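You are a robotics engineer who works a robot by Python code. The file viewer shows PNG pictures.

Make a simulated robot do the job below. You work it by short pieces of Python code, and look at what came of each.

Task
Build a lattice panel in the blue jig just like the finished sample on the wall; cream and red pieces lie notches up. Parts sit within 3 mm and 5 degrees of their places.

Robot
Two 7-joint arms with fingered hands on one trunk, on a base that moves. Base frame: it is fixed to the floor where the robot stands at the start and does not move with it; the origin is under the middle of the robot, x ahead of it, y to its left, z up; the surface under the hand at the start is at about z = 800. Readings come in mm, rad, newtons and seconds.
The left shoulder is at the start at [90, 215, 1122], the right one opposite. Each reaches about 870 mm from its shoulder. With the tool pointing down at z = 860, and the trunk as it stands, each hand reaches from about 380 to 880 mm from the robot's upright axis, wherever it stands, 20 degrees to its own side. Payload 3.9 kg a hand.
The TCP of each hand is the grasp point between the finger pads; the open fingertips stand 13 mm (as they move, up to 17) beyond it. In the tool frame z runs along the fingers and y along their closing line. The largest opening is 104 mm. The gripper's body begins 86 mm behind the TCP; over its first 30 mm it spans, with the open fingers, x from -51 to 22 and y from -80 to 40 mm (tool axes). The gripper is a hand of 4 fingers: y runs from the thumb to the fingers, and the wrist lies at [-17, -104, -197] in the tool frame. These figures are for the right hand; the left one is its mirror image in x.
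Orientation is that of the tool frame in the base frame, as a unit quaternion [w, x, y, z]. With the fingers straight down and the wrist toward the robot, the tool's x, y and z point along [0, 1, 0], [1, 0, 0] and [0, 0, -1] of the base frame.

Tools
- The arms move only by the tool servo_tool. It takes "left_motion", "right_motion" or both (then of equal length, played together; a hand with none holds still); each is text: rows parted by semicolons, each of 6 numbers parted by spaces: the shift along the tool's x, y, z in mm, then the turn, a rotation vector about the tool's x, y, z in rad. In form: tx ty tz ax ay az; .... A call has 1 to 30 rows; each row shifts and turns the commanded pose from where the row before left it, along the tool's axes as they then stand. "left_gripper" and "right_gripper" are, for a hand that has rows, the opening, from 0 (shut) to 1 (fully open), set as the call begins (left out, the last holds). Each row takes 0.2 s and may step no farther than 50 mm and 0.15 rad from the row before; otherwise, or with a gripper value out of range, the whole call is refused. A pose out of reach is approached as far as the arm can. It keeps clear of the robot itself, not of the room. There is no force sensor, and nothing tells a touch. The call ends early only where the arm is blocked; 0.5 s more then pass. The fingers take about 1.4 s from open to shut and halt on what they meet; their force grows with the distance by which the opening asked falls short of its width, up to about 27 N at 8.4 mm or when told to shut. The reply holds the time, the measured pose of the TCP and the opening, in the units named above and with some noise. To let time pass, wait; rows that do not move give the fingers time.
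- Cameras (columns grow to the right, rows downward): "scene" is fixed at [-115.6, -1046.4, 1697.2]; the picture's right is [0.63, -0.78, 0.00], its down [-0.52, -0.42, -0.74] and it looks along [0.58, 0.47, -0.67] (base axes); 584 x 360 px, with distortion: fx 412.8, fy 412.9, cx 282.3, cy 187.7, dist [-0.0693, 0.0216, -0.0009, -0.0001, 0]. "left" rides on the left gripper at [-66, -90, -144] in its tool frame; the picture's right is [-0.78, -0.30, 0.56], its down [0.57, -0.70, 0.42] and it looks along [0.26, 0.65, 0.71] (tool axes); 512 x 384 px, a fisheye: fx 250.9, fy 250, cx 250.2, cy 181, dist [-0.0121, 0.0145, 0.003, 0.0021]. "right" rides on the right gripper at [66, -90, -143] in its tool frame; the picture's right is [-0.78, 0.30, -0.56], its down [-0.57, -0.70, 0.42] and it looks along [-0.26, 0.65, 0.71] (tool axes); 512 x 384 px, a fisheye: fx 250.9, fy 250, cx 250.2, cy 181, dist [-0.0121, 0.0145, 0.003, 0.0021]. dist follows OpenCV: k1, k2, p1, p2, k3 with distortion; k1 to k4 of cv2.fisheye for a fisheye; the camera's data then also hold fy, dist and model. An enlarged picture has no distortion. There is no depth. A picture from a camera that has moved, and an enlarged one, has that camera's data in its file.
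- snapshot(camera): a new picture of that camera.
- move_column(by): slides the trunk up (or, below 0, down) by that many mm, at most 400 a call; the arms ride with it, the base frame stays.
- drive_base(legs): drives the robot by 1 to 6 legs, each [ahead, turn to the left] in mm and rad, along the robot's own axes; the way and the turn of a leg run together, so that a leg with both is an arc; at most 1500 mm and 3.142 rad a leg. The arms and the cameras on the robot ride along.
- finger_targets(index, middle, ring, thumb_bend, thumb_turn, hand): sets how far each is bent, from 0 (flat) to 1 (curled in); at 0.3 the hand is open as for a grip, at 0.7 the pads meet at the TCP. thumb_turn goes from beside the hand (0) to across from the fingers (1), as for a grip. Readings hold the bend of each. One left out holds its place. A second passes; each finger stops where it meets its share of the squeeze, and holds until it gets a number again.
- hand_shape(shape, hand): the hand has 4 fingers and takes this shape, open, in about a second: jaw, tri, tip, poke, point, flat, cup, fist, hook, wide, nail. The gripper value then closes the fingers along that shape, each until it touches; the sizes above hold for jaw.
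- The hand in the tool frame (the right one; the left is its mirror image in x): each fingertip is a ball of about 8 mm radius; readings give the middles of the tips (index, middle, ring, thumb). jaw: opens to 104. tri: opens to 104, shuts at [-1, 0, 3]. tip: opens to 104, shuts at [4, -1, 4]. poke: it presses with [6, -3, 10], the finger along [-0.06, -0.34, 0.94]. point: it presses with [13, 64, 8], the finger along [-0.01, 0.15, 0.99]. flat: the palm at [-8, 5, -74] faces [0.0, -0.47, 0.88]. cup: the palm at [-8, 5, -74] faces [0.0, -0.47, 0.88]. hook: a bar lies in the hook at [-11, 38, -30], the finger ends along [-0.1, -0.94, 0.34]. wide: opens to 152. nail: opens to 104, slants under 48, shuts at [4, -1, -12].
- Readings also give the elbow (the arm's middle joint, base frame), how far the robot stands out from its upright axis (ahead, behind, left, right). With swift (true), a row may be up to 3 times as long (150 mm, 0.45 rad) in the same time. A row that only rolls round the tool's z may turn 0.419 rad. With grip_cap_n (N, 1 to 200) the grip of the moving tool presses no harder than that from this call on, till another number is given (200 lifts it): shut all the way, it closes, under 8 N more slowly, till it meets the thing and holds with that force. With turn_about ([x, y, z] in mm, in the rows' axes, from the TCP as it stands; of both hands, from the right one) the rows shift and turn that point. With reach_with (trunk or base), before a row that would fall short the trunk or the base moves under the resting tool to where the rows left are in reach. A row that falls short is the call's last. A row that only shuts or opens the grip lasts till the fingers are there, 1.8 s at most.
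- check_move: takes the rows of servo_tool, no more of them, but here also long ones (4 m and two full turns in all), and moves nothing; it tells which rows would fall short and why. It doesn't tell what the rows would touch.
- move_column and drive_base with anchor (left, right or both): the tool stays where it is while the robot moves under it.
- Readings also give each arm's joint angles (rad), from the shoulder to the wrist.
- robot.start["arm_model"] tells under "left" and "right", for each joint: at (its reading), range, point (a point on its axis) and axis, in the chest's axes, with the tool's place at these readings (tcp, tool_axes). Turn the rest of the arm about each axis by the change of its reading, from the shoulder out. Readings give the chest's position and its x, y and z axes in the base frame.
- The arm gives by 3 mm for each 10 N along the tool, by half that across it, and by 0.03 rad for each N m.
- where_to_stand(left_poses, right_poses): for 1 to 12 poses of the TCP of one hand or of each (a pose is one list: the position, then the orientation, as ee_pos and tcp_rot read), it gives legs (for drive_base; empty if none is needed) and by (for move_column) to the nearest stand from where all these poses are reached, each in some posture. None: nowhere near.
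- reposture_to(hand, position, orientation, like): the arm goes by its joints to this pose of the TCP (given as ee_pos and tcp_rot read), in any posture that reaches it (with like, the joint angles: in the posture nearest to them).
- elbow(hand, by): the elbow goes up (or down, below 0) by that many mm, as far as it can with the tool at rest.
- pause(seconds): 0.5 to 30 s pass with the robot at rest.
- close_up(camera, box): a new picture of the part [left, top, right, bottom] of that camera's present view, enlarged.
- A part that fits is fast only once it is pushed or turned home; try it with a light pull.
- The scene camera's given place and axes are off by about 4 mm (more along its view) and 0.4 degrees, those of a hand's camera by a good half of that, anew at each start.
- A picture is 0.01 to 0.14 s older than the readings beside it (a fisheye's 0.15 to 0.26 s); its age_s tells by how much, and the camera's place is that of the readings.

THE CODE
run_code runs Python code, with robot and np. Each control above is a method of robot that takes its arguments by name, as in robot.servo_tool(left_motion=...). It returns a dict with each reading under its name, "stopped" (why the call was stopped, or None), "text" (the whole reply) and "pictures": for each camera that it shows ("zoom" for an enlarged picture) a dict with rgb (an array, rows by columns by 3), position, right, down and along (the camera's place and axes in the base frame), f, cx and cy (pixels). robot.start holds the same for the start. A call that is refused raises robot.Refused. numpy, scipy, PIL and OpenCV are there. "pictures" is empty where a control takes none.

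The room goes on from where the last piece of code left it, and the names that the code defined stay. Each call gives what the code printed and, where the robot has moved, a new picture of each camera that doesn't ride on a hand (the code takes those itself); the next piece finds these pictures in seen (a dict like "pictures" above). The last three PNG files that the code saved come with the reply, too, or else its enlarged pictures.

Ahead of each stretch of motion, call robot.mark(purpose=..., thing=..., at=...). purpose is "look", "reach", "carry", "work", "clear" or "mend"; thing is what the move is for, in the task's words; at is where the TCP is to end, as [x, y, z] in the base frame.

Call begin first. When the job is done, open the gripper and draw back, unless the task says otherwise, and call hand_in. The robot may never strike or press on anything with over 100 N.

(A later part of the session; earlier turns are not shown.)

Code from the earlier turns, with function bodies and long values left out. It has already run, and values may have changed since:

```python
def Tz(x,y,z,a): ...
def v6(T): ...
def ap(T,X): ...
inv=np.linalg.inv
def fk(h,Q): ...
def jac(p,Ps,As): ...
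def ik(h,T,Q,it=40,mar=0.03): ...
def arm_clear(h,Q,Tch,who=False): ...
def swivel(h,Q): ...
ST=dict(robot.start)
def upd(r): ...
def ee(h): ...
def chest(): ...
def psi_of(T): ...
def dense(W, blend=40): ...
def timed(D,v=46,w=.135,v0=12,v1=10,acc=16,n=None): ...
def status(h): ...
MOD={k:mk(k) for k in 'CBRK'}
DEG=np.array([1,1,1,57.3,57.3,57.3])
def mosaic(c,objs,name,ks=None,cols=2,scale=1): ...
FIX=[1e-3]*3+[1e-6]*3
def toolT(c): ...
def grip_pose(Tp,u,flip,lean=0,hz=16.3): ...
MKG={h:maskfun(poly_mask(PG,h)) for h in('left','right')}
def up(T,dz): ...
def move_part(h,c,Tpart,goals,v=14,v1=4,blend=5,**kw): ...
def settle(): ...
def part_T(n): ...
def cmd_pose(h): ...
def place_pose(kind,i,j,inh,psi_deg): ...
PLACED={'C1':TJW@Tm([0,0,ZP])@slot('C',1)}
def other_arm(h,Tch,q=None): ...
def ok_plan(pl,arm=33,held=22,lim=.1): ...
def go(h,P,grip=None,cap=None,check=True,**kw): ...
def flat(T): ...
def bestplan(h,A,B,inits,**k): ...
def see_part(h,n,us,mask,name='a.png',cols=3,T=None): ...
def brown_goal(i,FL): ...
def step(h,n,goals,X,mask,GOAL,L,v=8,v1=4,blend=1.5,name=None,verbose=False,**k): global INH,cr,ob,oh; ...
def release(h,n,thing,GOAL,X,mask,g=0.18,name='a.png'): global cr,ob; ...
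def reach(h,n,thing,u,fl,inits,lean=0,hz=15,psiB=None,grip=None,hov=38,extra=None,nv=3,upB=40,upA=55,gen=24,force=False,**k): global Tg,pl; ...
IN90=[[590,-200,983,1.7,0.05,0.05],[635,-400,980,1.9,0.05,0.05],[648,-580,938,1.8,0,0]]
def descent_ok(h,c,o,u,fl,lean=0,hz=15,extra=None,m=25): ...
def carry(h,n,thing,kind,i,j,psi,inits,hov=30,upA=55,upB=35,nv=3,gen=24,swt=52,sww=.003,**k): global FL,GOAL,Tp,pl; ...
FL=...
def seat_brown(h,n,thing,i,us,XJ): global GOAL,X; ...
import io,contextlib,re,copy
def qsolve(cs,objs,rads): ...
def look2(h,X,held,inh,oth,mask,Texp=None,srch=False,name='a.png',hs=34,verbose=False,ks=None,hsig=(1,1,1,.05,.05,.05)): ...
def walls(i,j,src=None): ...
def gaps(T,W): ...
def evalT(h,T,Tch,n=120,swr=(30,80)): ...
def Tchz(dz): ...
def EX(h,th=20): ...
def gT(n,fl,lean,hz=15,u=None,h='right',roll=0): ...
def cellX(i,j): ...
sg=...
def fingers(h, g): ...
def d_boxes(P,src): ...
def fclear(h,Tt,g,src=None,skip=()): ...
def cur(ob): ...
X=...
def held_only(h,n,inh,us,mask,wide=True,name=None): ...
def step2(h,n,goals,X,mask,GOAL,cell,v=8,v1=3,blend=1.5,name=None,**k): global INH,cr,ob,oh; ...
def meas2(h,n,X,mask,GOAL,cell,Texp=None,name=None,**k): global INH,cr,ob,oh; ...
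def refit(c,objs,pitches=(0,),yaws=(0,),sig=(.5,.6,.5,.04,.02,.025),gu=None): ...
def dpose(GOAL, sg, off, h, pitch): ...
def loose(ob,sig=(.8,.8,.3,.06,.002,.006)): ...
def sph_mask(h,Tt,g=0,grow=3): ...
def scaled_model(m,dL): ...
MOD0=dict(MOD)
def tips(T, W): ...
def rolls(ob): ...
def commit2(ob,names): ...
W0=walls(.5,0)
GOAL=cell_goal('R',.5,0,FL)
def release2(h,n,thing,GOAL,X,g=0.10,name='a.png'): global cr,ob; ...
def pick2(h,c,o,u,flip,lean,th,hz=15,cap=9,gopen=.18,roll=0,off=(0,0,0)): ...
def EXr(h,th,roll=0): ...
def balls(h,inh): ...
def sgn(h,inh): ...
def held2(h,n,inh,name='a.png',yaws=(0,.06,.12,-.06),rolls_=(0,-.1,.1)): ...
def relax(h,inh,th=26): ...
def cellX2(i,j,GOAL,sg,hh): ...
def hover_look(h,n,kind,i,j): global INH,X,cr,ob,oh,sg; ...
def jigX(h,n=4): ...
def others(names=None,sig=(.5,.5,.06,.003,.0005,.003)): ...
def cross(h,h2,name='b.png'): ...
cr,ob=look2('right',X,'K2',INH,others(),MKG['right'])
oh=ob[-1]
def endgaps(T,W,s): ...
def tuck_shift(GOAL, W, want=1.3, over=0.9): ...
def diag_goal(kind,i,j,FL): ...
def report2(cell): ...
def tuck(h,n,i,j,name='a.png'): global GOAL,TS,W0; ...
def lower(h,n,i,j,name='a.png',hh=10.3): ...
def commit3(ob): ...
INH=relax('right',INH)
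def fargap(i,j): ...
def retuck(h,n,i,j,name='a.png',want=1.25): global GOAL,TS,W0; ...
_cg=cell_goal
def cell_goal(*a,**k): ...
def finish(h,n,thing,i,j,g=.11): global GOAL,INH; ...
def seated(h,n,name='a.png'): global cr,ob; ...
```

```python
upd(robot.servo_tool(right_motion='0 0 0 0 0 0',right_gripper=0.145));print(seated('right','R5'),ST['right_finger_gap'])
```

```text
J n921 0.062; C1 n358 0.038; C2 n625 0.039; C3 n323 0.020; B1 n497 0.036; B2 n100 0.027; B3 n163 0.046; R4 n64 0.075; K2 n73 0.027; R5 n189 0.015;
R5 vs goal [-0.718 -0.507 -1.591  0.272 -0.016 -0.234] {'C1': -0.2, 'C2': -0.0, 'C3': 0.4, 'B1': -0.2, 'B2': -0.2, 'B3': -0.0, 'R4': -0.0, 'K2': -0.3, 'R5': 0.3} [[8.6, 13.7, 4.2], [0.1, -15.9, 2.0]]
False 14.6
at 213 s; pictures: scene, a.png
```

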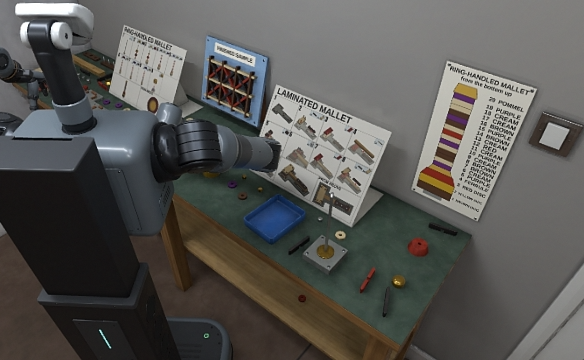

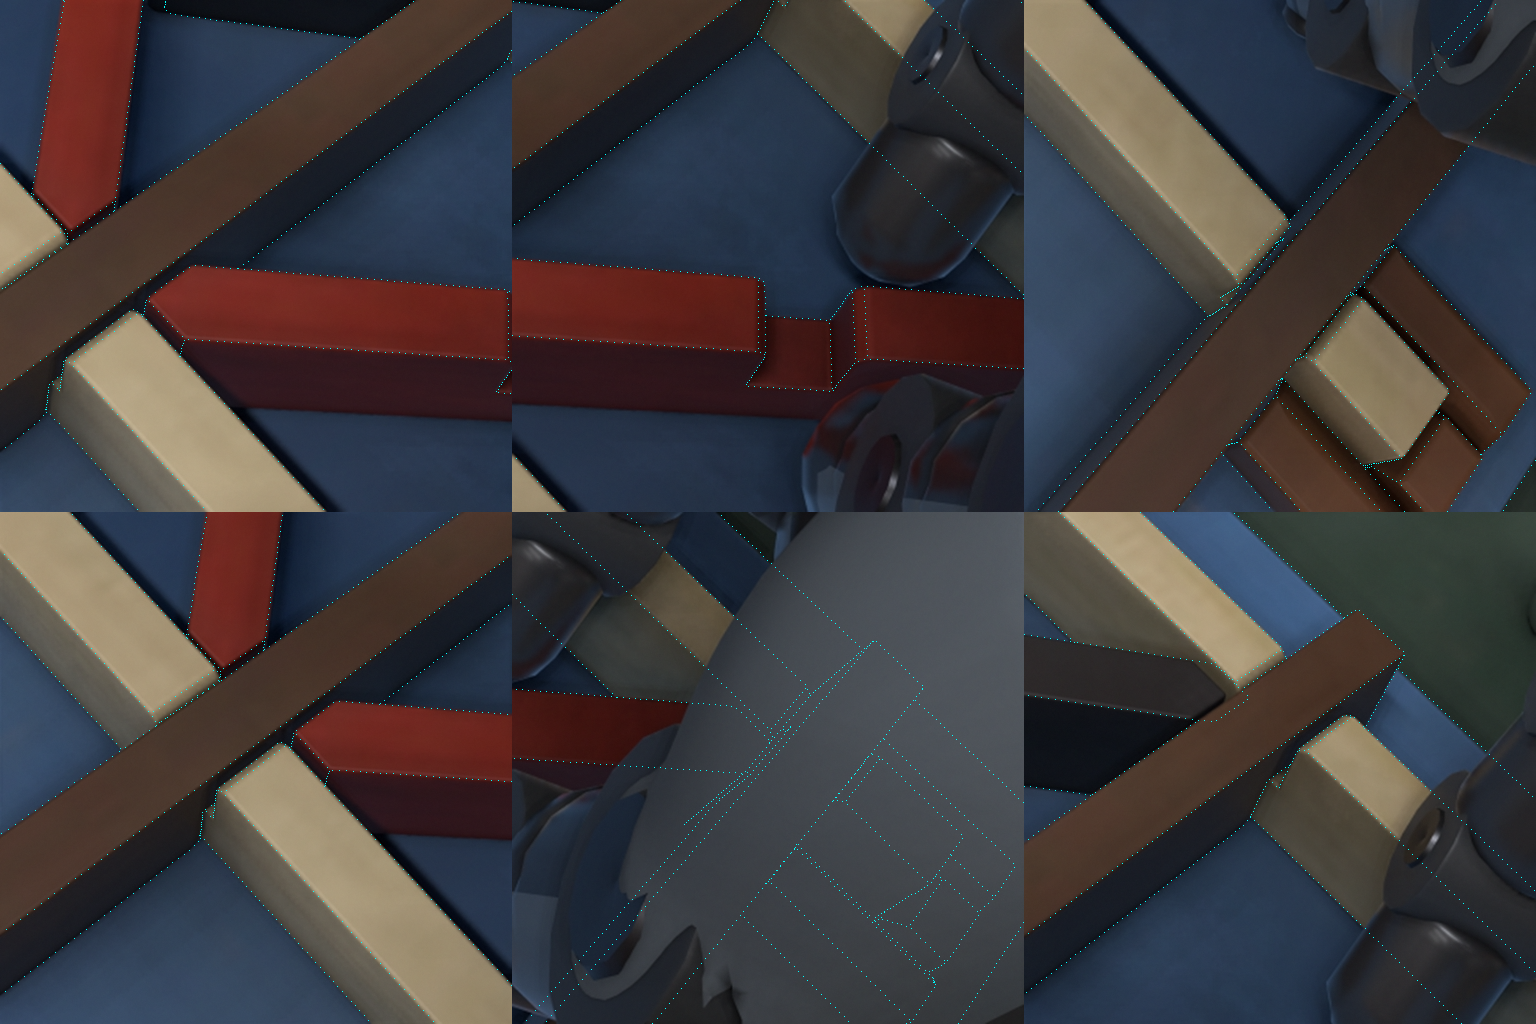

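```python
def setlen(lean):
    # the length that gives unbiased depth depends on how obliquely the hand camera sees the piece
    dL=float(np.interp(lean,[-12,14],[0.05,.8]));key=round(dL,2)
    for k in'RK':MOD[k]=MODS.setdefault((k,key),scaled_model(MOD0[k],key))
MODS={};setlen(-12)
PLACED['R5']=GOAL.copy();oo=others();oo[-1]['sig']=[1,1,.1,.005,.002,.02];cr,ob=look2('right',X,None,None,oo,MKG['right'],name=None);commit3(ob)
for lean in(5,10,15):
    inh=inv(grip_pose(np.eye(4),10.5,0,lean,15)@EX('right',26));Tp_,f_=place_pose('R',-.5,-1,inh,24)
    print(lean,evalT('right',grip_pose(part_T('R6'),10.5,0,lean,15)@EX('right',24),chest(),swr=(48,62)),evalT('right',Tp_,chest(),swr=(48,62)),[round(float(fclear('right',up(Tp_,hh),5).min()),1) for hh in(3,5,7)])
setlen(8)
INk=[[[626,-200,1010,1.2,.08,.05],[628,-474,1004,1.4,.06,.07],[621,-745,952,1.3,0,.05]],IN90]
ok=reach('right','R6','third red diagonal',10.5,0,INk,lean=8,hz=15,extra=EX('right',24),upA=35,swt=55,sww=.002)
if ok:
    c,o=see_part('right','R6',(-30,-5,20),MKG['right'])
```

```text
J n923 0.064; C1 n358 0.037; C2 n626 0.042; C3 n323 0.021; B1 n497 0.036; B2 n100 0.029; B3 n163 0.046; R4 n63 0.066; K2 n76 0.027; R5 n222 0.034;
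C1 [67.85 -0.23] 90.03; C2 [-0.6   0.02] -90.0; C3 [-68.    0.1] -90.0; B1 [ -0.38 -33.73] -0.05; B2 [-0.27 33.93] -0.08; B3 [  -0.37 -102.21] 179.52; R4 [33.23 -0.32] 44.25; K2 [33.81 -0.55] -45.4; R5 [ 33.77 -68.3 ] 134.82; 
5 cl  65 bench  lim0.27 sw57 cl  77 bench  lim0.23 sw60 [-3.0, -1.7, -0.2]
10 cl  63 bench  lim0.28 sw54 cl  74 bench  lim0.18 sw61 [-2.5, -1.2, 0.4]
15 cl  59 bench  lim0.33 sw55 cl  70 bench  lim0.11 sw56 [-1.9, -0.7, 0.9]
[534.66,-827.22,817.29] psi 71.52 tilt -3.24,-7.31 (90, 'rod')
[np.float64(72.7), np.float64(73.4)]
cost 72.7 rows 27 arm 64 hand 39 clut 25 self 180 lim -0.05(j2) err 0.023 sw 146 zmax 1028 tilt 19 [ 1.528  2.574 -2.546  1.366  2.898 -1.132 -2.325] [[734.67, -197.04, 1026.26, 1.36, -0.29, 0.02], [685.04, -388.33, 1036.91, 0.74, -0.08, 0.14], [661.57, -735.2, 964.73, 1.79, 0.34, 0.47]]
plan not good [ 77.  84.  90.  96. 101. 108. 117. 126. 113.  92.  77.  77.  96. 105. 105. 108. 113. 117. 119. 118. 112. 101.  89.  77.  67.  64.  75.  97. 122. 139. 139. 143. 148.
 148. 140. 132. 125. 118. 110. 102.  90.  77.  64.] [136. 136. 136. 135. 132. 129. 123. 115. 106.  96.  86.  76.  69.  64.  52.  40.  41.  44.  46.  47.  46.  44.  41.  39.  40.  42.  48.  56.  70.  73.  71.  72.  75.
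  79.  83.  86.  88.  89.  89.  90.  90.  90.  90.] [ 0.66  0.65  0.64  0.64  0.64  0.65  0.68  0.66  0.58  0.49  0.42  0.37  0.34  0.31  0.27  0.24  0.22  0.21  0.24  0.18  0.16  0.15  0.18  0.21  0.23  0.25  0.25  0.23
  0.2   0.16  0.12  0.07  0.02 -0.01 -0.03 -0.04 -0.05 -0.05 -0.05 -0.05 -0.05 -0.04 -0.04]
at 213 s; pictures: scene, 1391_zoom.png, 1392_zoom.png, 1393_zoom.png
```

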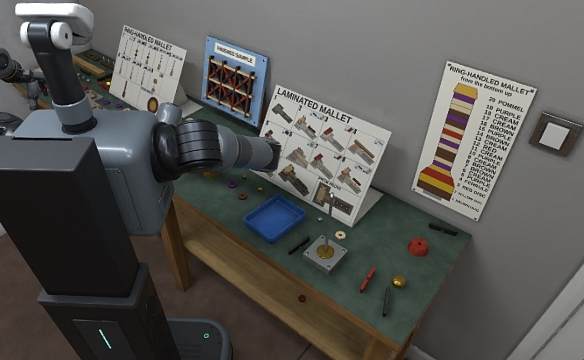

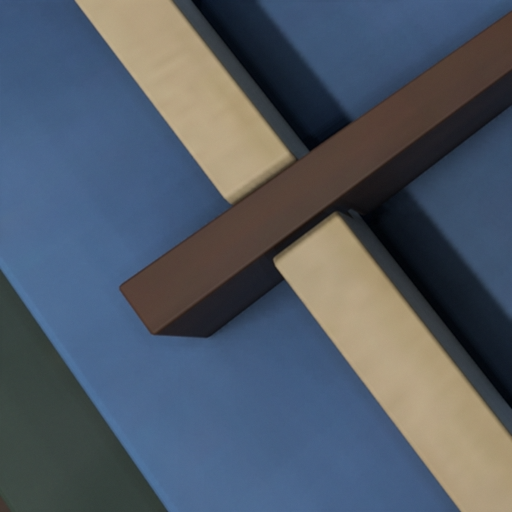

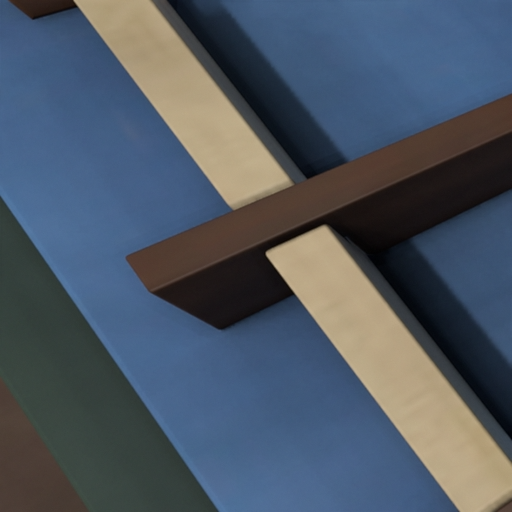

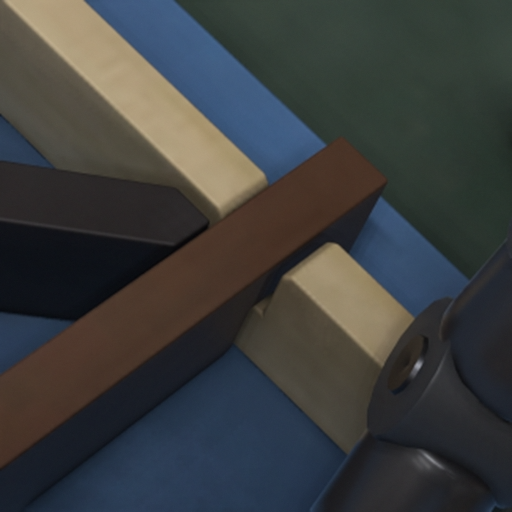

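```python
A=cmd_pose('right');Tg=grip_pose(part_T('R6'),10.5,0,8,15)@EX('right',24)
INS=[[[626,-200,1034,1.78,.08,.05],[628,-474,1004,1.54,.06,.07],[621,-745,952,1.25,0,.05]],[[600,-130,960,1.5,.1,.1],[660,-450,1000,1.9,.2,.1],[650,-740,960,1.5,0,0]],[[650,-200,1000,1.6,.2,.2],[670,-470,1010,1.5,.3,.2],[640,-745,970,1.3,.1,.1]],[[660,-180,960,1.3,.2,.2],[690,-450,1030,1.0,.4,.3],[660,-745,980,1.1,.1,0]]]
kw=dict(oth=other_arm('right',chest()),tail=Tg,upB=40,psiB=psi_of(Tg),nv=3,gen=24,swt=55,sww=.002)
pl=bestplan('right',A,up(Tg,38),INS,upA=35,**kw);print(ok_plan(pl))
```

```text
[np.float64(73.1), np.float64(74.3), np.float64(73.4), np.float64(73.6)]
cost 73.1 rows 27 arm 64 hand 38 clut 25 self 179 lim -0.05(j2) err 0.029 sw 146 zmax 1033 tilt 14 [ 1.528  2.574 -2.546  1.367  2.898 -1.132 -2.324] [[713.1, -221.94, 1001.74, 1.04, -0.07, 0.08], [695.75, -388.05, 1051.13, 0.88, -0.09, 0.0], [693.08, -750.75, 991.15, 1.82, 0.34, 0.34]]
False
at 213 s; pictures: scene
```

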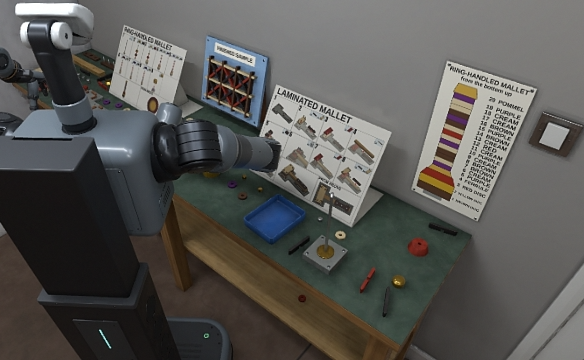

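```python
def q_at_swivel(h,T,sw,q=None):
    q=np.array(ST[h+'_joint angles']) if q is None else q;Tc=inv(chest())@T;q=ik(h,Tc,q,it=10,mar=0)[0][0]
    for k in range(200):
        w=np.degrees(swivel(h,q[None]))[0]
        if abs(w-sw)<.4:break
        J=jac(h,q[None]) if False else None
        best=None
        for sgn_ in(1,-1):
            q2=q.copy();q2[2]+=sgn_*.02;q2=ik(h,Tc,q2,it=6,mar=0)[0][0];w2=np.degrees(swivel(h,q2[None]))[0]
            if best is None or abs(w2-sw)<best[0]:best=(abs(w2-sw),q2)
        q=best[1]
    return q
def elbow_z(h,q): p,R,Ps,As=fk(h,q);return ap(chest(),Ps[0][3])[2]
A2=up(A,45);qa=q_at_swivel('right',A2,60);print(elbow_z('right',np.array(ST['right_joint angles'])),ST['right_elbow'])
for sw in(46,51):
    q0=q_at_swivel('right',A2,sw);print(sw,np.degrees(swivel('right',q0[None])),elbow_z('right',q0)-elbow_z('right',qa),arm_clear('right',q0[None],chest(),True))
    pl=bestplan('right',A2,up(Tg,38),INS[:2],upA=5,q0=q0,**kw);print(ok_plan(pl))
```

```text
1011.5573214869804 [562.1, -440.5, 1011.7]
46 [46.167] -44.81865371939648 (array([55.395]), ['bench'])
[np.float64(16.0), np.float64(15.9)]
cost 15.9 rows 27 arm 44 hand 40 clut 25 self 131 lim 0.25(j6) err 0.028 sw 60 zmax 1006 tilt 14 [-0.84   0.476  1.187  1.619  1.676 -1.687 -1.694] [[705.97, -143.29, 957.27, 1.29, 0.06, -0.14], [692.26, -362.97, 1032.89, 1.61, 0.26, 0.05], [646.97, -633.98, 950.93, 1.49, 0.03, 0.05]]
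True
51 [51.124] -29.874540319579523 (array([70.339]), ['bench'])
[np.float64(15.1), np.float64(15.1)]
cost 15.1 rows 25 arm 44 hand 40 clut 25 self 131 lim 0.25(j1) err 0.028 sw 60 zmax 997 tilt 14 [-0.847  0.478  1.182  1.619  1.682 -1.681 -1.695] [[683.37, -202.27, 990.04, 1.15, 0.14, -0.08], [675.64, -410.69, 1005.96, 1.44, 0.18, -0.02], [641.58, -639.99, 955.93, 1.43, 0.03, 0.04]]
True
at 213 s; pictures: none, as the robot has not moved
```

```python
go('right',timed(dense([A,A2]),v=22,v0=8,v1=8))
robot.mark(purpose='reach',thing='third red diagonal',at=[float(v) for v in Tg[:3,3]])
upd(robot.elbow(hand='right',by=-32));status('right')
INS2=[[[683,-202,990,1.15,.14,-.08],[676,-411,1006,1.44,.18,-.02],[642,-640,956,1.43,.03,.04]],INS[0]]
ok=reach('right','R6','third red diagonal',10.5,0,INS2,lean=8,hz=15,extra=EX('right',24),upA=5,swt=55,sww=.002)
if ok:
    c,o=see_part('right','R6',(-30,-5,20),MKG['right'])
```

```text
right [587.50,0.90,877.90] psi 20.64 tilt 1.55,14.16 gap 12.4 q [ 0.796  0.656 -1.091  1.934  0.372 -1.429  1.698] sw [61.] chest [124.7, -336.6, 1176.2] t 214.6
right [585.70,1.20,879.10] psi 20.49 tilt 1.64,14.25 gap 12.4 q [ 0.682  0.555 -0.969  1.911  0.281 -1.478  1.576] sw [51.] chest [124.5, -336.5, 1176.6] t 215.3
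[534.66,-827.22,817.29] psi 71.52 tilt -3.24,-7.31 (90, 'rod')
[np.float64(15.0), np.float64(15.1)]
cost 15.0 rows 24 arm 44 hand 40 clut 25 self 131 lim 0.25(j1) err 0.030 sw 60 zmax 1000 tilt 14 [-0.841  0.476  1.185  1.618  1.676 -1.685 -1.695] [[695.54, -206.62, 995.75, 1.1, 0.13, -0.11], [683.09, -409.21, 1007.19, 1.39, 0.15, -0.02], [642.66, -637.41, 961.52, 1.4, 0.03, 0.05]]
right [534.60,-827.90,855.60] psi 71.88 tilt -3.47,-7.23 gap 12.4 q [-0.826  0.475  1.278  1.674  1.682 -1.78  -1.627] sw [56.] chest [125.5, -337.2, 1179.4] t 220.4
predicted q [-0.877  0.493  1.244  1.676  1.728 -1.726 -1.628] sw [60.]
scores [736. 736. 737.]
R6 d [ 0.09  0.29 -0.22 -0.05 -0.01 -0.02] sd [0.99 0.99 0.91 0.05 0.05 0.08]  | n463 med 0.047
cam right [ 0.03 -0.01 -0.05  0.05  0.01  0.05]
R6 [ 522.562 -826.276  800.703   -0.001   -0.       0.085] moved [ 1.451  0.516 -1.14  -0.059 -0.018 -0.418]
at 221 s; pictures: scene, a.png
```

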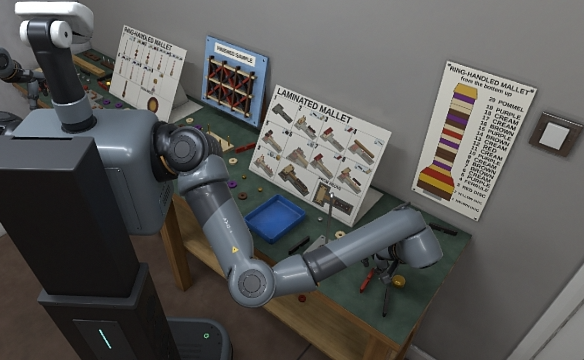

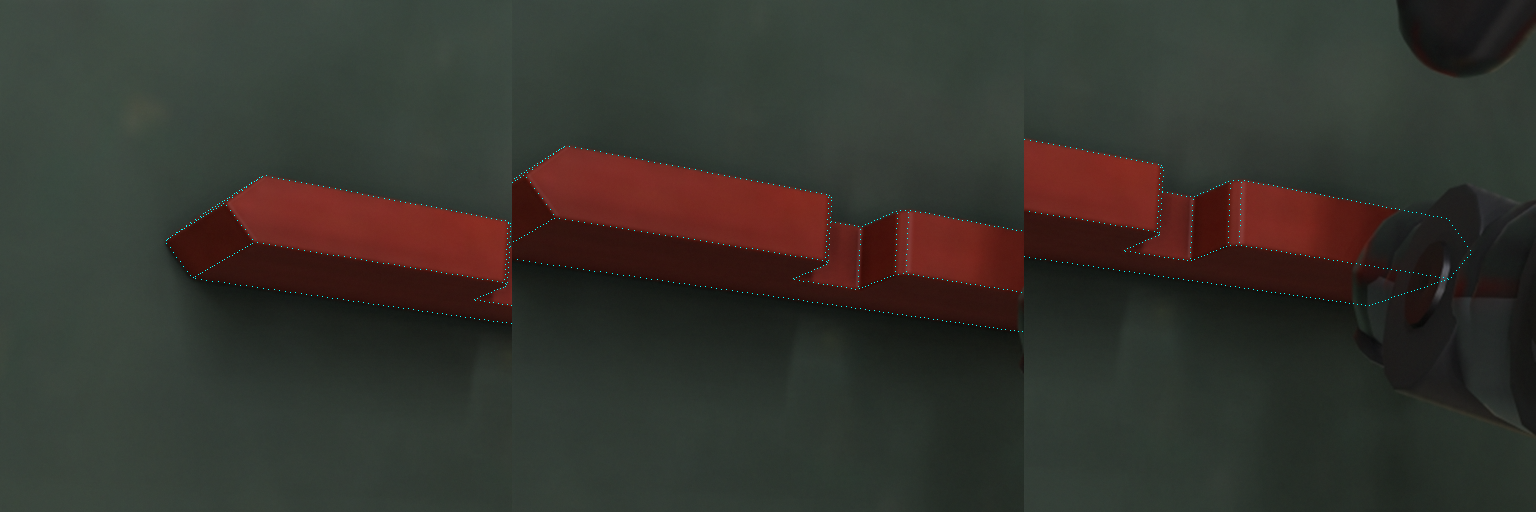

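```python
def grip_ok(h,inh,kind):
    b=np.array(balls(h,inh));u=np.abs(b[:,0]);return bool((b[:,2]>7.5).all() and (b[:,2]<13.6).all() and (u.min()>(7.3 if kind=='R' else 11)) and u.max()<20 and abs(b[:,1].sum())<7)
if descent_ok('right',c,o,11,0,8,15,EX('right',24)):
    inh0=pick2('right',c,o,11,0,8,24,hz=15)
    INH=held2('right','R6',inh0,name='b.png')
    if grip_ok('right',INH,'R'):
        INH=relax('right',INH)
        OUTk=[[[641,-741,977,1.29,0,0],[662,-456,1005,1.4,.25,.05],[650,-213,950,1.1,.12,.1]],[[621,-745,952,1.25,0,.05],[628,-474,1004,1.3,.06,.07],[600,-200,980,.8,.08,0]]]
        ok=carry('right','R6','third red diagonal','R',-.5,-1,20,OUTk,hov=32,upA=40,swt=55,sww=.003)
        if ok:hover_look('right','R6','R',-.5,-1)
```

```text
right rows 3 ik True arm clear 63 bench hand (89, 'rod') lim 0.25 q [-0.788  0.45   1.216  1.622  1.619 -1.722 -1.689] swivel [55.]
right [536.20,-826.50,815.80] psi 71.40 tilt -3.13,-7.74 gap 15.3 q [-0.787  0.449  1.215  1.623  1.616 -1.721 -1.696] sw [55.] chest [125.4, -337.1, 1179.4] t 222.1
[[6.3, 8.0, 4.2], [-2.2, -9.1, 2.4]]
[534. 534. 536. 531. 533. 533. 534. 530. 531. 260. 259. 249.] n 318 0.034 change [-0.432 -2.24   2.584 -4.275  0.44   7.599] balls [[13.6, 8.2, 9.2], [11.6, -10.9, 9.6]] normal [0.531 0.845 0.055]
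[519.35,2.07,826.77] psi 18.52 tilt -6.57,-6.45
[np.float64(20.0), np.float64(20.0)]
cost 20.0 rows 26 arm 45 hand 43 clut 24 self 123 held 32 lim 0.17(j6) err 0.030 sw 72 zmax 1017 tilt 18 [ 1.046  0.407 -1.495  1.766  0.376 -1.759  1.905] [[630.29, -704.33, 987.74, 1.36, 0.07, -0.13], [673.3, -420.22, 1016.99, 1.29, 0.24, 0.15], [628.21, -186.28, 1022.98, 0.76, 0.39, 0.26]]
right [520.10,0.80,857.10] psi 18.25 tilt -6.49,-6.63 gap 2.9 q [ 1.035  0.417 -1.407  1.82   0.372 -1.836  1.84 ] sw [69.] chest [125.6, -336.5, 1176.3] t 229.5
predicted q [ 1.074  0.427 -1.445  1.825  0.411 -1.815  1.879] sw [72.]
[[6.3, 8.0, 4.2], [-11.1, -3.0, -56.5], [-30.3, -3.7, -64.8], [-0.6, -9.8, 2.1]]
[475. 476. 476. 473. 476. 480. 476. 476. 480.] n 300 0.035 change [ 0.291  0.129  0.004 -2.108 -1.4    0.135] balls [[12.7, 7.9, 9.0], [10.9, -11.3, 9.2]] normal [0.443 0.892 0.091]
J n1086 0.075; C1 n184 0.084; C2 n491 0.052; C3 n986 0.039; B1 n342 0.052; B2 n120 0.035; B3 n274 0.051; R4 n43 0.031; K2 n10 0.014; R5 n48 0.013; R6 n458 0.042;
in hand change [-0.063 -0.022  0.059  0.069  0.041 -0.031] sd [0.103 0.051 0.113 0.099 0.102 0.057]
tool vs expected [-1.472  0.448  1.203 -0.001 -0.173  0.104]
vs slot [ 1.95  -0.05  31.052 -2.098 -1.507 -0.021] {'C1': -0.5, 'C2': 0.4, 'C3': 0.2, 'B1': 0.1, 'B2': -0.1, 'B3': -0.2}
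at 230 s; pictures: scene, b.png, a.png
```

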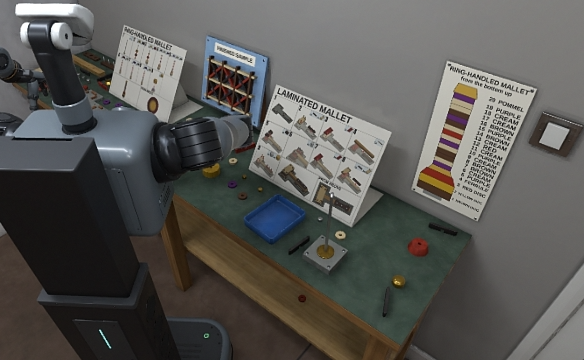

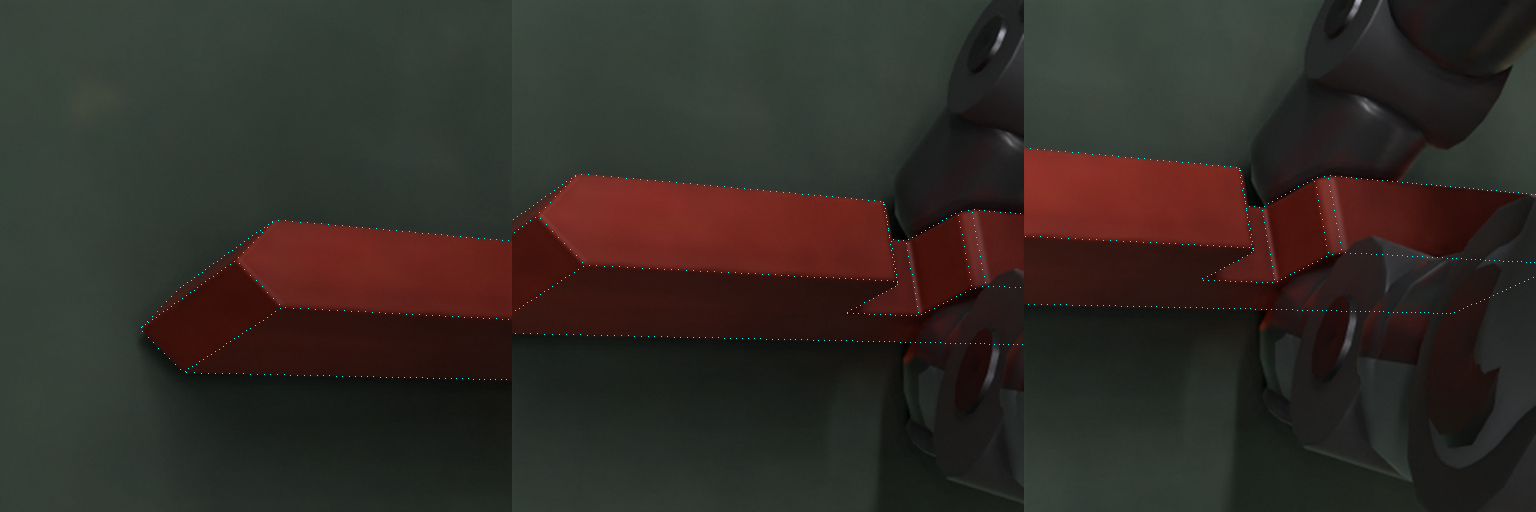

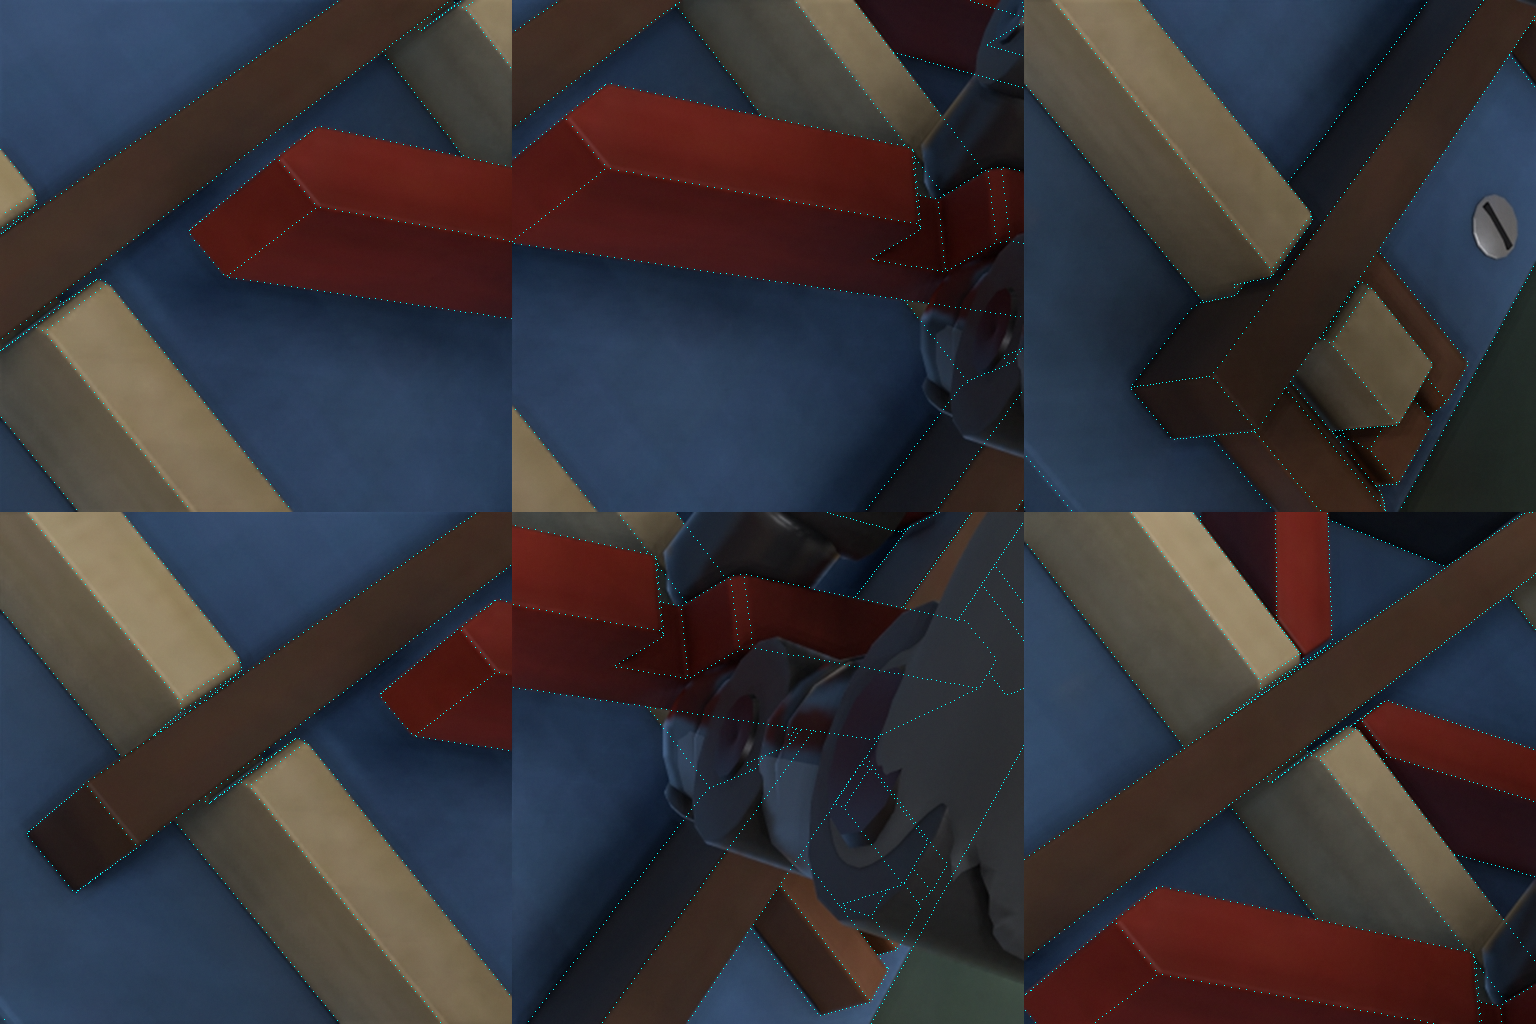

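```python
def tuck(h,n,i,j,name='a.png',pitch=5.8):
    global GOAL,TS,W0
    commit2(ob,[w[0] for w in walls(i,j)]+[k for k in PLACED if k[0]=='R' and np.linalg.norm(PLACED[k][:2,3]-GOAL[:2,3])<6])
    W0=walls(i,j);GOAL=diag_goal(n[0],i,j,FL);G=cell_goal(n[0],i,j,FL);TS=tuck_shift(G,W0)@G;hc=13.9+41.7*np.sin(np.radians(pitch))
    Ps=[dpose(GOAL,sg,2.4,hc+4.8,pitch),dpose(GOAL,sg,2.2,hc+.2,pitch),dpose(TS,sg,0,hc,pitch)];print(gaps(G,W0).round(2),tips(Ps[-1],W0))
    g=step2(h,n,Ps,X,MKG[h],GOAL,(i,j),v=4,v1=1.5,blend=.6,name=name);report2((i,j));print('far gaps',fargap(i,j).round(2))
def insert(h,n,thing,i,j,pitch=5.8,first=True):
    if first:tuck(h,n,i,j,pitch=pitch)
    d=v6(inv(GOAL)@oh['T']);zl=tips(oh['T'],walls(i,j))[0][1]
    if oh['med']>.06 or zl>16.3:print('STOP after tuck');return False
    if fargap(i,j).min()<.7:
        retuck(h,n,i,j)
        if oh['med']>.06 or fargap(i,j).min()<.6:print('STOP after retuck');return False
    lower(h,n,i,j,hh=10.3);d=v6(inv(GOAL)@oh['T'])
    if oh['med']>.06 or abs(d[4])>.03 or d[2]>12.2:print('STOP after lower');return False
    return True
def finish(h,n,thing,i,j,g=.145,hmax=8.):
    global GOAL,INH
    for o_ in ob:
        if o_['name'] in PLACED and o_['n']>100 and abs(rolls([o_]).get(o_['name'],0))<.7 and o_['med']<.075 and (o_['name'] in [w[0] for w in walls(i,j)] or np.linalg.norm(o_['T'][:2,3]-GOAL[:2,3])<6):PLACED[o_['name']]=flat(o_['T'])
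    GOAL=diag_goal(n[0],i,j,FL);inh=inv(toolT(cr))@oh['T'];hs=np.arange(2,hmax+.1,.5)
    ok=[hh for hh in hs if fclear(h,up(GOAL,hh)@inv(inh),5)[:5].min()>-.5 and fclear(h,up(GOAL,hh)@inv(inh),2).min()>-.5];hh=ok[0] if ok else hmax;print('release height',hh,fclear(h,up(GOAL,hh)@inv(inh),5).round(1))
    z0=ap(inv(GOAL),oh['T'][:3,3])[2]
    INH,Texp=move_part(h,cr,oh['T'],[dpose(GOAL,sg,0,max(hh+.3,min(9.2,z0-.4)),0),dpose(GOAL,sg,0,hh,0)],v=2.5,v1=1.5,blend=.4)
    robot.mark(purpose='clear',thing=thing,at=[float(v) for v in up(ee(h),50)[:3,3]])
    upd(robot.servo_tool(**{h+'_motion':'0 0 0 0 0 0',h+'_gripper':g}));return seated(h,n)
if insert('right','R6','third red diagonal',-.5,-1,pitch=4.6):print(finish('right','R6','third red diagonal',-.5,-1))
```

```text
[0.35 0.34 0.83 0.82] [({'C3': -0.71, 'B1': 0.06}, 13.9), ({'C2': 1.39, 'B3': 1.56}, 20.3)]
right [516.60,4.30,844.80] psi 18.72 tilt -9.93,-8.14 gap 1.1 q [ 1.049  0.379 -1.475  1.773  0.332 -1.843  1.876] sw [70.] chest [125.5, -337.2, 1176.4] t 231.3
J n952 0.071; C1 n201 0.089; C2 n547 0.051; C3 n885 0.112; B1 n344 0.047; B2 n117 0.050; B3 n231 0.053; R4 n46 0.035; K2 n16 0.010; R5 n52 0.022; R6 n440 0.047;
in hand change [ 0.162 -0.373 -0.483  1.117 -0.52  -0.049] sd [0.14  0.069 0.153 0.099 0.125 0.083]
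tool vs expected [ 0.284  0.044 -1.234 -0.061  0.413  0.183]
part vs goal [-1.515 -0.431 18.036  1.378 -4.763 -0.118] gaps {'C2': 1.9, 'C3': -0.09, 'B1': 0.24, 'B3': 1.74}
[({'C3': -1.06, 'B1': -0.04}, 14.6), ({'C2': 1.9, 'B3': 1.59}, 21.1)]  []
far gaps [1.74 1.9 ]
right [518.20,3.40,836.90] psi 18.60 tilt -6.42,-4.42 gap 1.1 q [ 1.011  0.421 -1.443  1.799  0.337 -1.768  1.878] sw [69.] chest [125.6, -337.3, 1176.4] t 232.9
J n974 0.078; C1 n184 0.060; C2 n473 0.059; C3 n838 0.068; B1 n545 0.049; B2 n113 0.048; B3 n210 0.056; R4 n29 0.035; K2 n8 0.009; R5 n29 0.022; R6 n411 0.053;
in hand change [-0.22   0.13   0.314  0.121  1.306 -0.071] sd [0.131 0.067 0.141 0.093 0.113 0.084]
tool vs expected [ 0.991 -0.397  0.153  0.077 -0.14  -0.344]
[499. 473. 495. 465. 495.] n 217 0.041 vs prior [-0.296  0.081  0.388  0.132  1.334 -0.108] tips [[6.9, 6.7, 4.2], [-0.8, -9.4, 3.3]]
J n974 0.079; C1 n184 0.059; C2 n472 0.056; C3 n823 0.067; B1 n540 0.062; B2 n113 0.042; B3 n210 0.057; R4 n30 0.041; K2 n8 0.005; R5 n29 0.018; R6 n407 0.064;
in hand change [-0.662 -0.327  0.718  0.704  0.494 -0.084] sd [0.152 0.074 0.16  0.113 0.125 0.089]
part vs goal [-1.968 -0.275 11.115  0.661  1.712  0.117] gaps {'C2': 1.77, 'C3': -0.7, 'B1': 0.32, 'B3': 1.85}
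[({'C3': -1.3, 'B1': -0.3}, 12.2), ({'C2': 1.78, 'B3': 1.85}, 9.9)]  []
finger room [(3, -0.3, [-2.1, -1.6, 2.5, 4.1]), (5, 1.2, [-1.3, 0.4, 4.5, 4.7]), (7, 2.1, [-0.1, 2.4, 5.6, 5.6]), (9, 3.2, [1.5, 4.4, 5.6, 6.7])]
STOP after lower
at 233 s; pictures: scene, a.png
```

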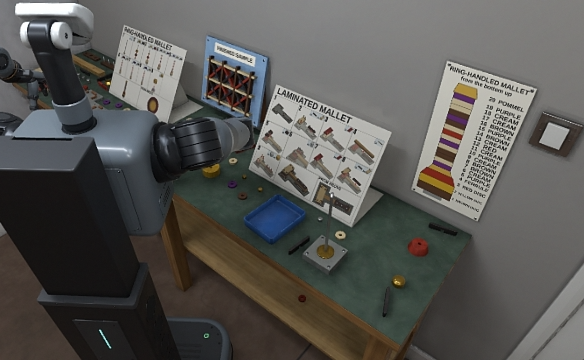

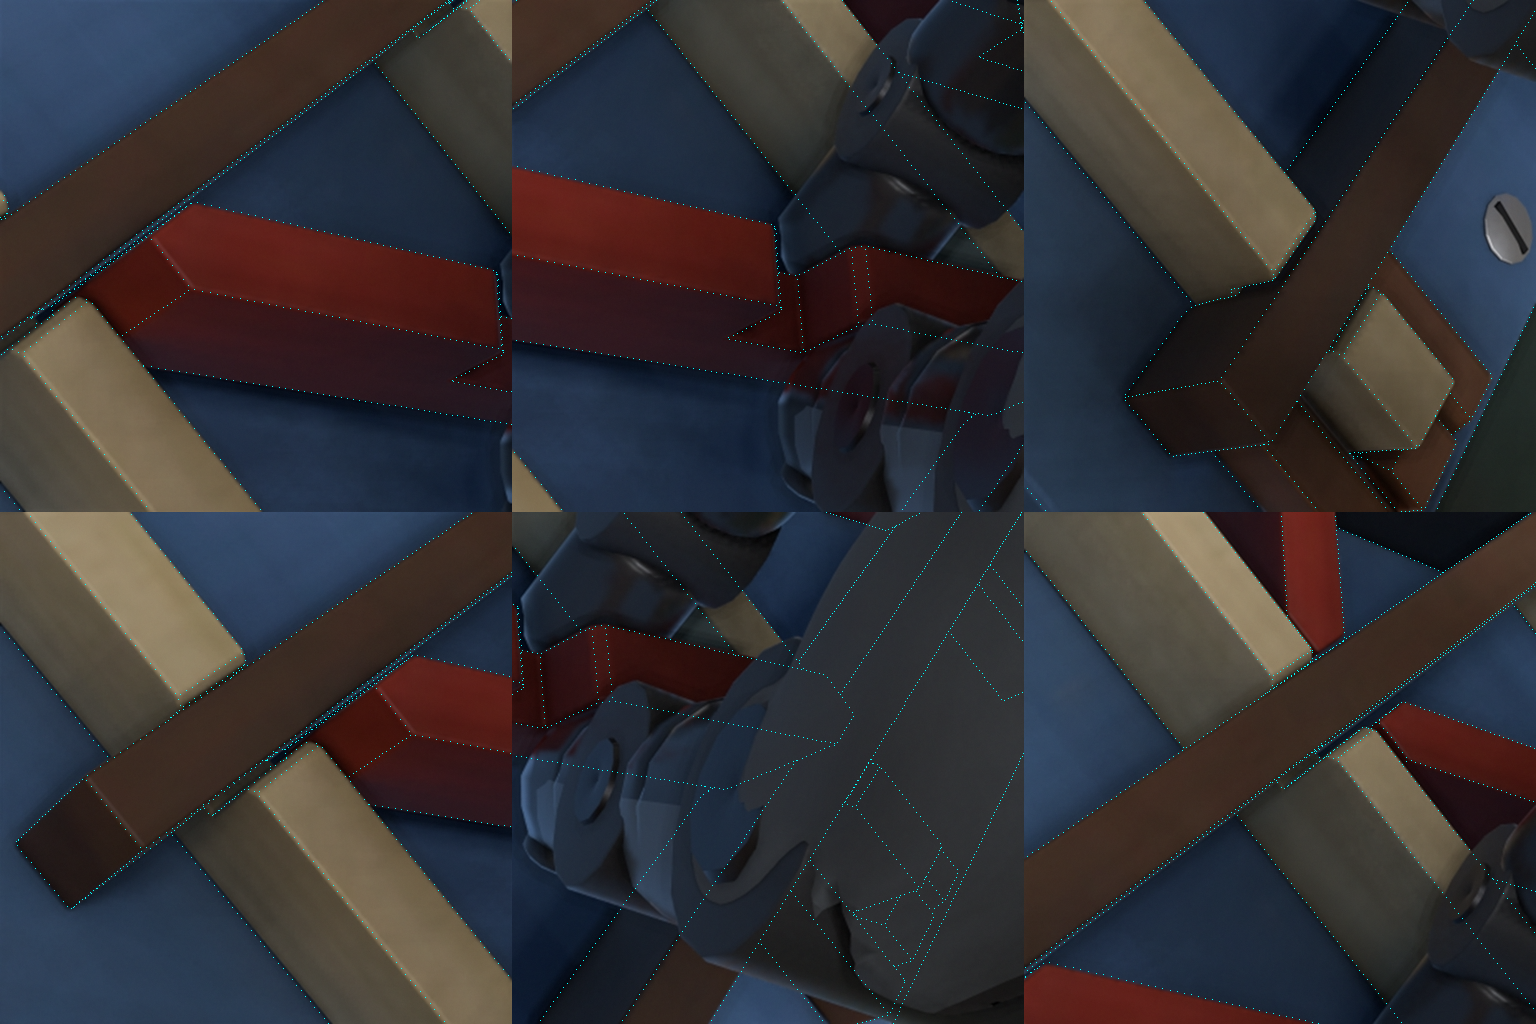

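```python
print(finish('right','R6','third red diagonal',-.5,-1))
```

```text
release height 8.0 [ 0.7 -1.1  2.1 12.7 23.   4.9  5.4 10. ]
right [518.40,1.40,834.10] psi 18.77 tilt -6.72,-6.62 gap 1.0 q [ 1.019  0.403 -1.45   1.777  0.347 -1.787  1.862] sw [69.] chest [125.6, -337.4, 1176.5] t 234.2
J n951 0.076; C1 n183 0.077; C2 n478 0.051; C3 n819 0.041; B1 n526 0.048; B2 n114 0.051; B3 n213 0.068; R4 n32 0.041; K2 n8 0.005; R5 n43 0.032; R6 n224 0.109;
R6 vs goal [ 1.005  0.075 -1.01  -1.192 -2.167 -1.068] {'C1': -0.4, 'C2': 0.4, 'C3': 0.2, 'B1': -0.2, 'B2': -0.2, 'B3': -0.1, 'R6': -1.2} [[7.7, 13.8, 5.7], [-1.0, -15.7, 3.0]]
False
at 236 s; pictures: scene, a.png
```

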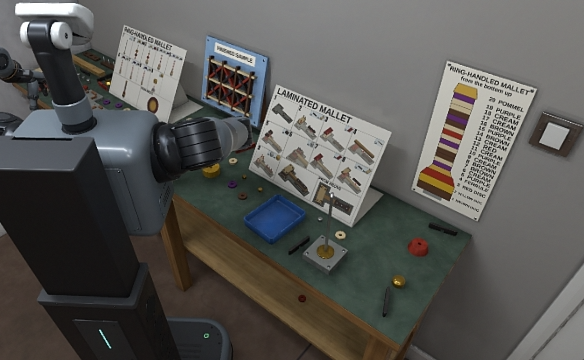

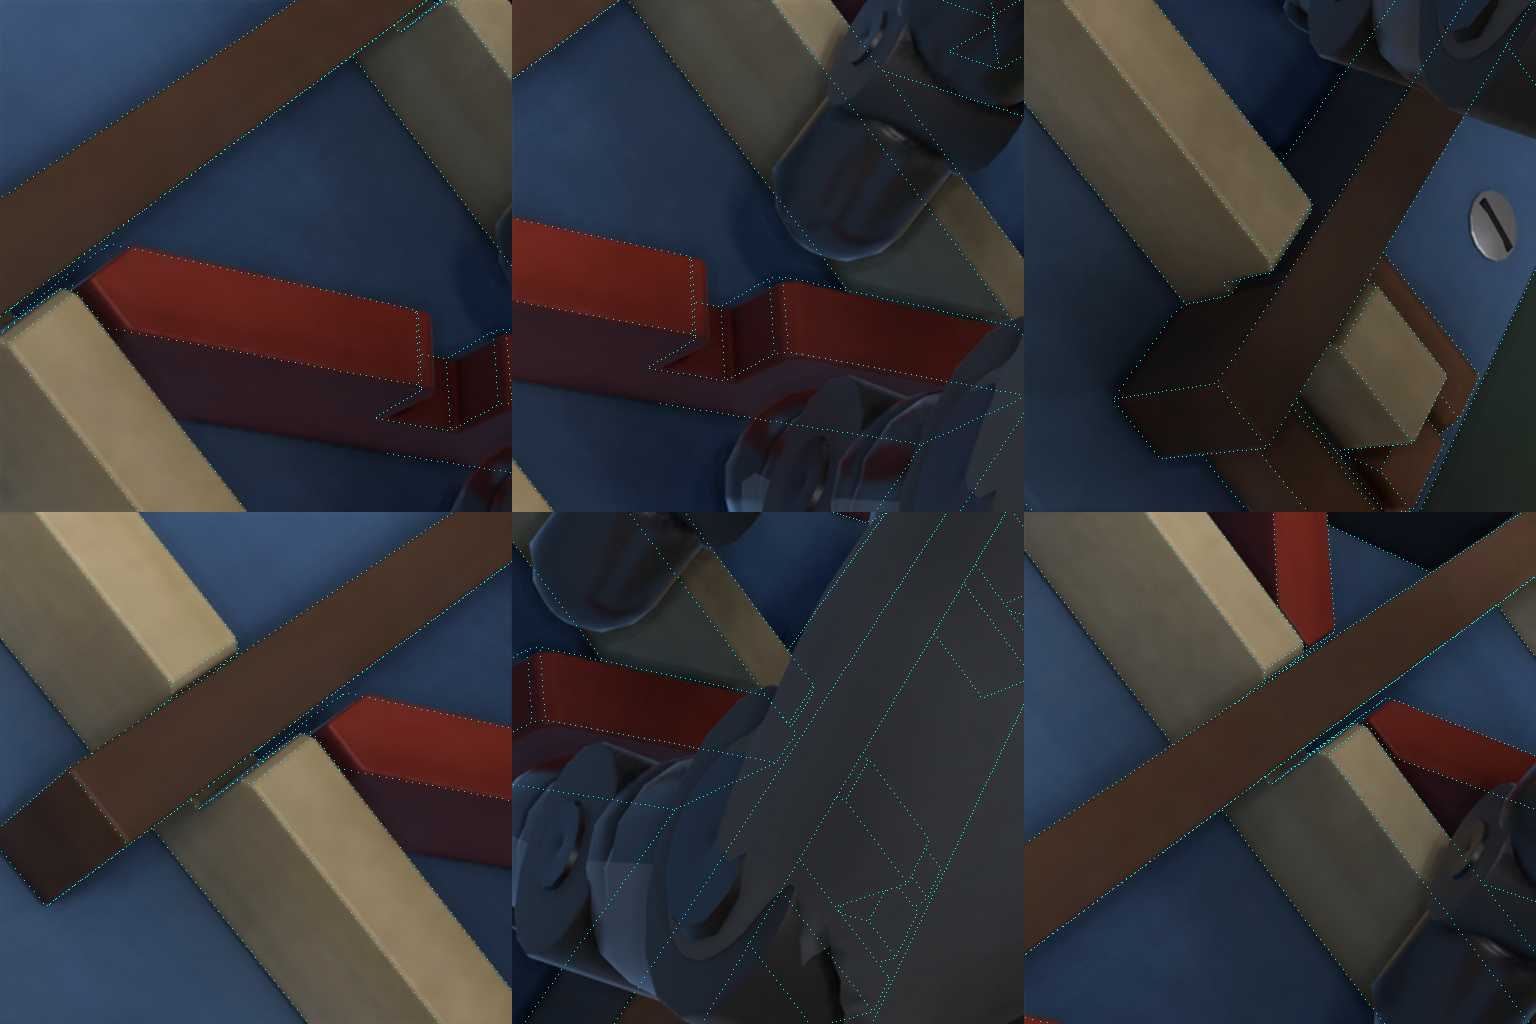

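```python
def seated(h,n,name='a.png'):
    global cr,ob
    PLACED.pop(n,None);oo=others();PLACED[n]=GOAL.copy();oo.append(dict(name=n,m=MOD[n[0]],T=GOAL.copy(),sig=[1.5,1.5,2,.1,.04,.03]))
    cr,ob=look2(h,X,None,None,oo,MKG[h],name=None);R=[]
    for du in(-1.2,0,1.2):
        for dv in(-.7,0,.7):
            for da in((0,) if dv else(-.015,0,.015)):
                o_=dict(name=n,m=MOD[n[0]],T=GOAL@Tz(du,dv,0,da),sig=[1.5,1.5,1,.04,.02,.03]);a=[dict(k,sig=FIX,T0=k['T']) for k in ob[:-1]]+[o_];qsolve([dict(cr,sig=FIX,T0=cr['T'])],a,(.7,.5,.35,.25));R.append((o_['n']/(1+(o_['med']/.06)**2),o_))
    ob[-1]=max(R,key=lambda r:r[0])[1];o_=ob[-1];d=v6(inv(GOAL)@o_['T']);print(n,'n',o_['n'],o_['med'],'vs goal',d*DEG,rolls(ob),np.array(ST[h+'_fingertips'])[[0,3]].tolist())
    if name:mosaic(cr,ob,name,cols=3,ks=range(6))
    good=-1.8<d[2]<1.2 and o_['med']<.07 and abs(d[4])<.025 and o_['n']>120
    if good:
        o_['sig']=[1.5,1.5,.1,.005,.002,.03];o_['T']=flat(o_['T']);o_['T0']=o_['T'].copy();qsolve([cr],ob,(.6,.4,.3,.25));commit3(ob);PLACED[n]=flat(o_['T'])
    return good
print(seated('right','R6'))
```

```text
J n952 0.075; C1 n183 0.071; C2 n478 0.052; C3 n819 0.041; B1 n526 0.045; B2 n114 0.057; B3 n213 0.070; R4 n31 0.048; K2 n8 0.007; R5 n41 0.036; R6 n310 0.074;
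R6 n 359 0.043 vs goal [ 1.595 -0.069 -0.517 -0.226 -0.033 -0.742] {'C1': -0.4, 'C2': 0.4, 'C3': 0.2, 'B1': -0.2, 'B2': -0.2, 'B3': -0.1, 'R6': -0.2} [[7.7, 13.8, 5.7], [-1.0, -15.7, 3.0]]
C1 [67.93 -0.15] 89.97; C2 [-0.31  0.23] -90.0; C3 [-68.27   0.51] -90.11; B1 [ -0.46 -33.47] -0.29; B2 [-0.27 33.93] -0.08; B3 [  -0.5  -102.32] 179.57; R4 [33.23 -0.32] 44.25; K2 [33.81 -0.55] -45.4; R5 [ 33.77 -68.3 ] 134.82; R6 [-33.62 -68.58] -45.69; 
True
at 236 s; pictures: a.png
```

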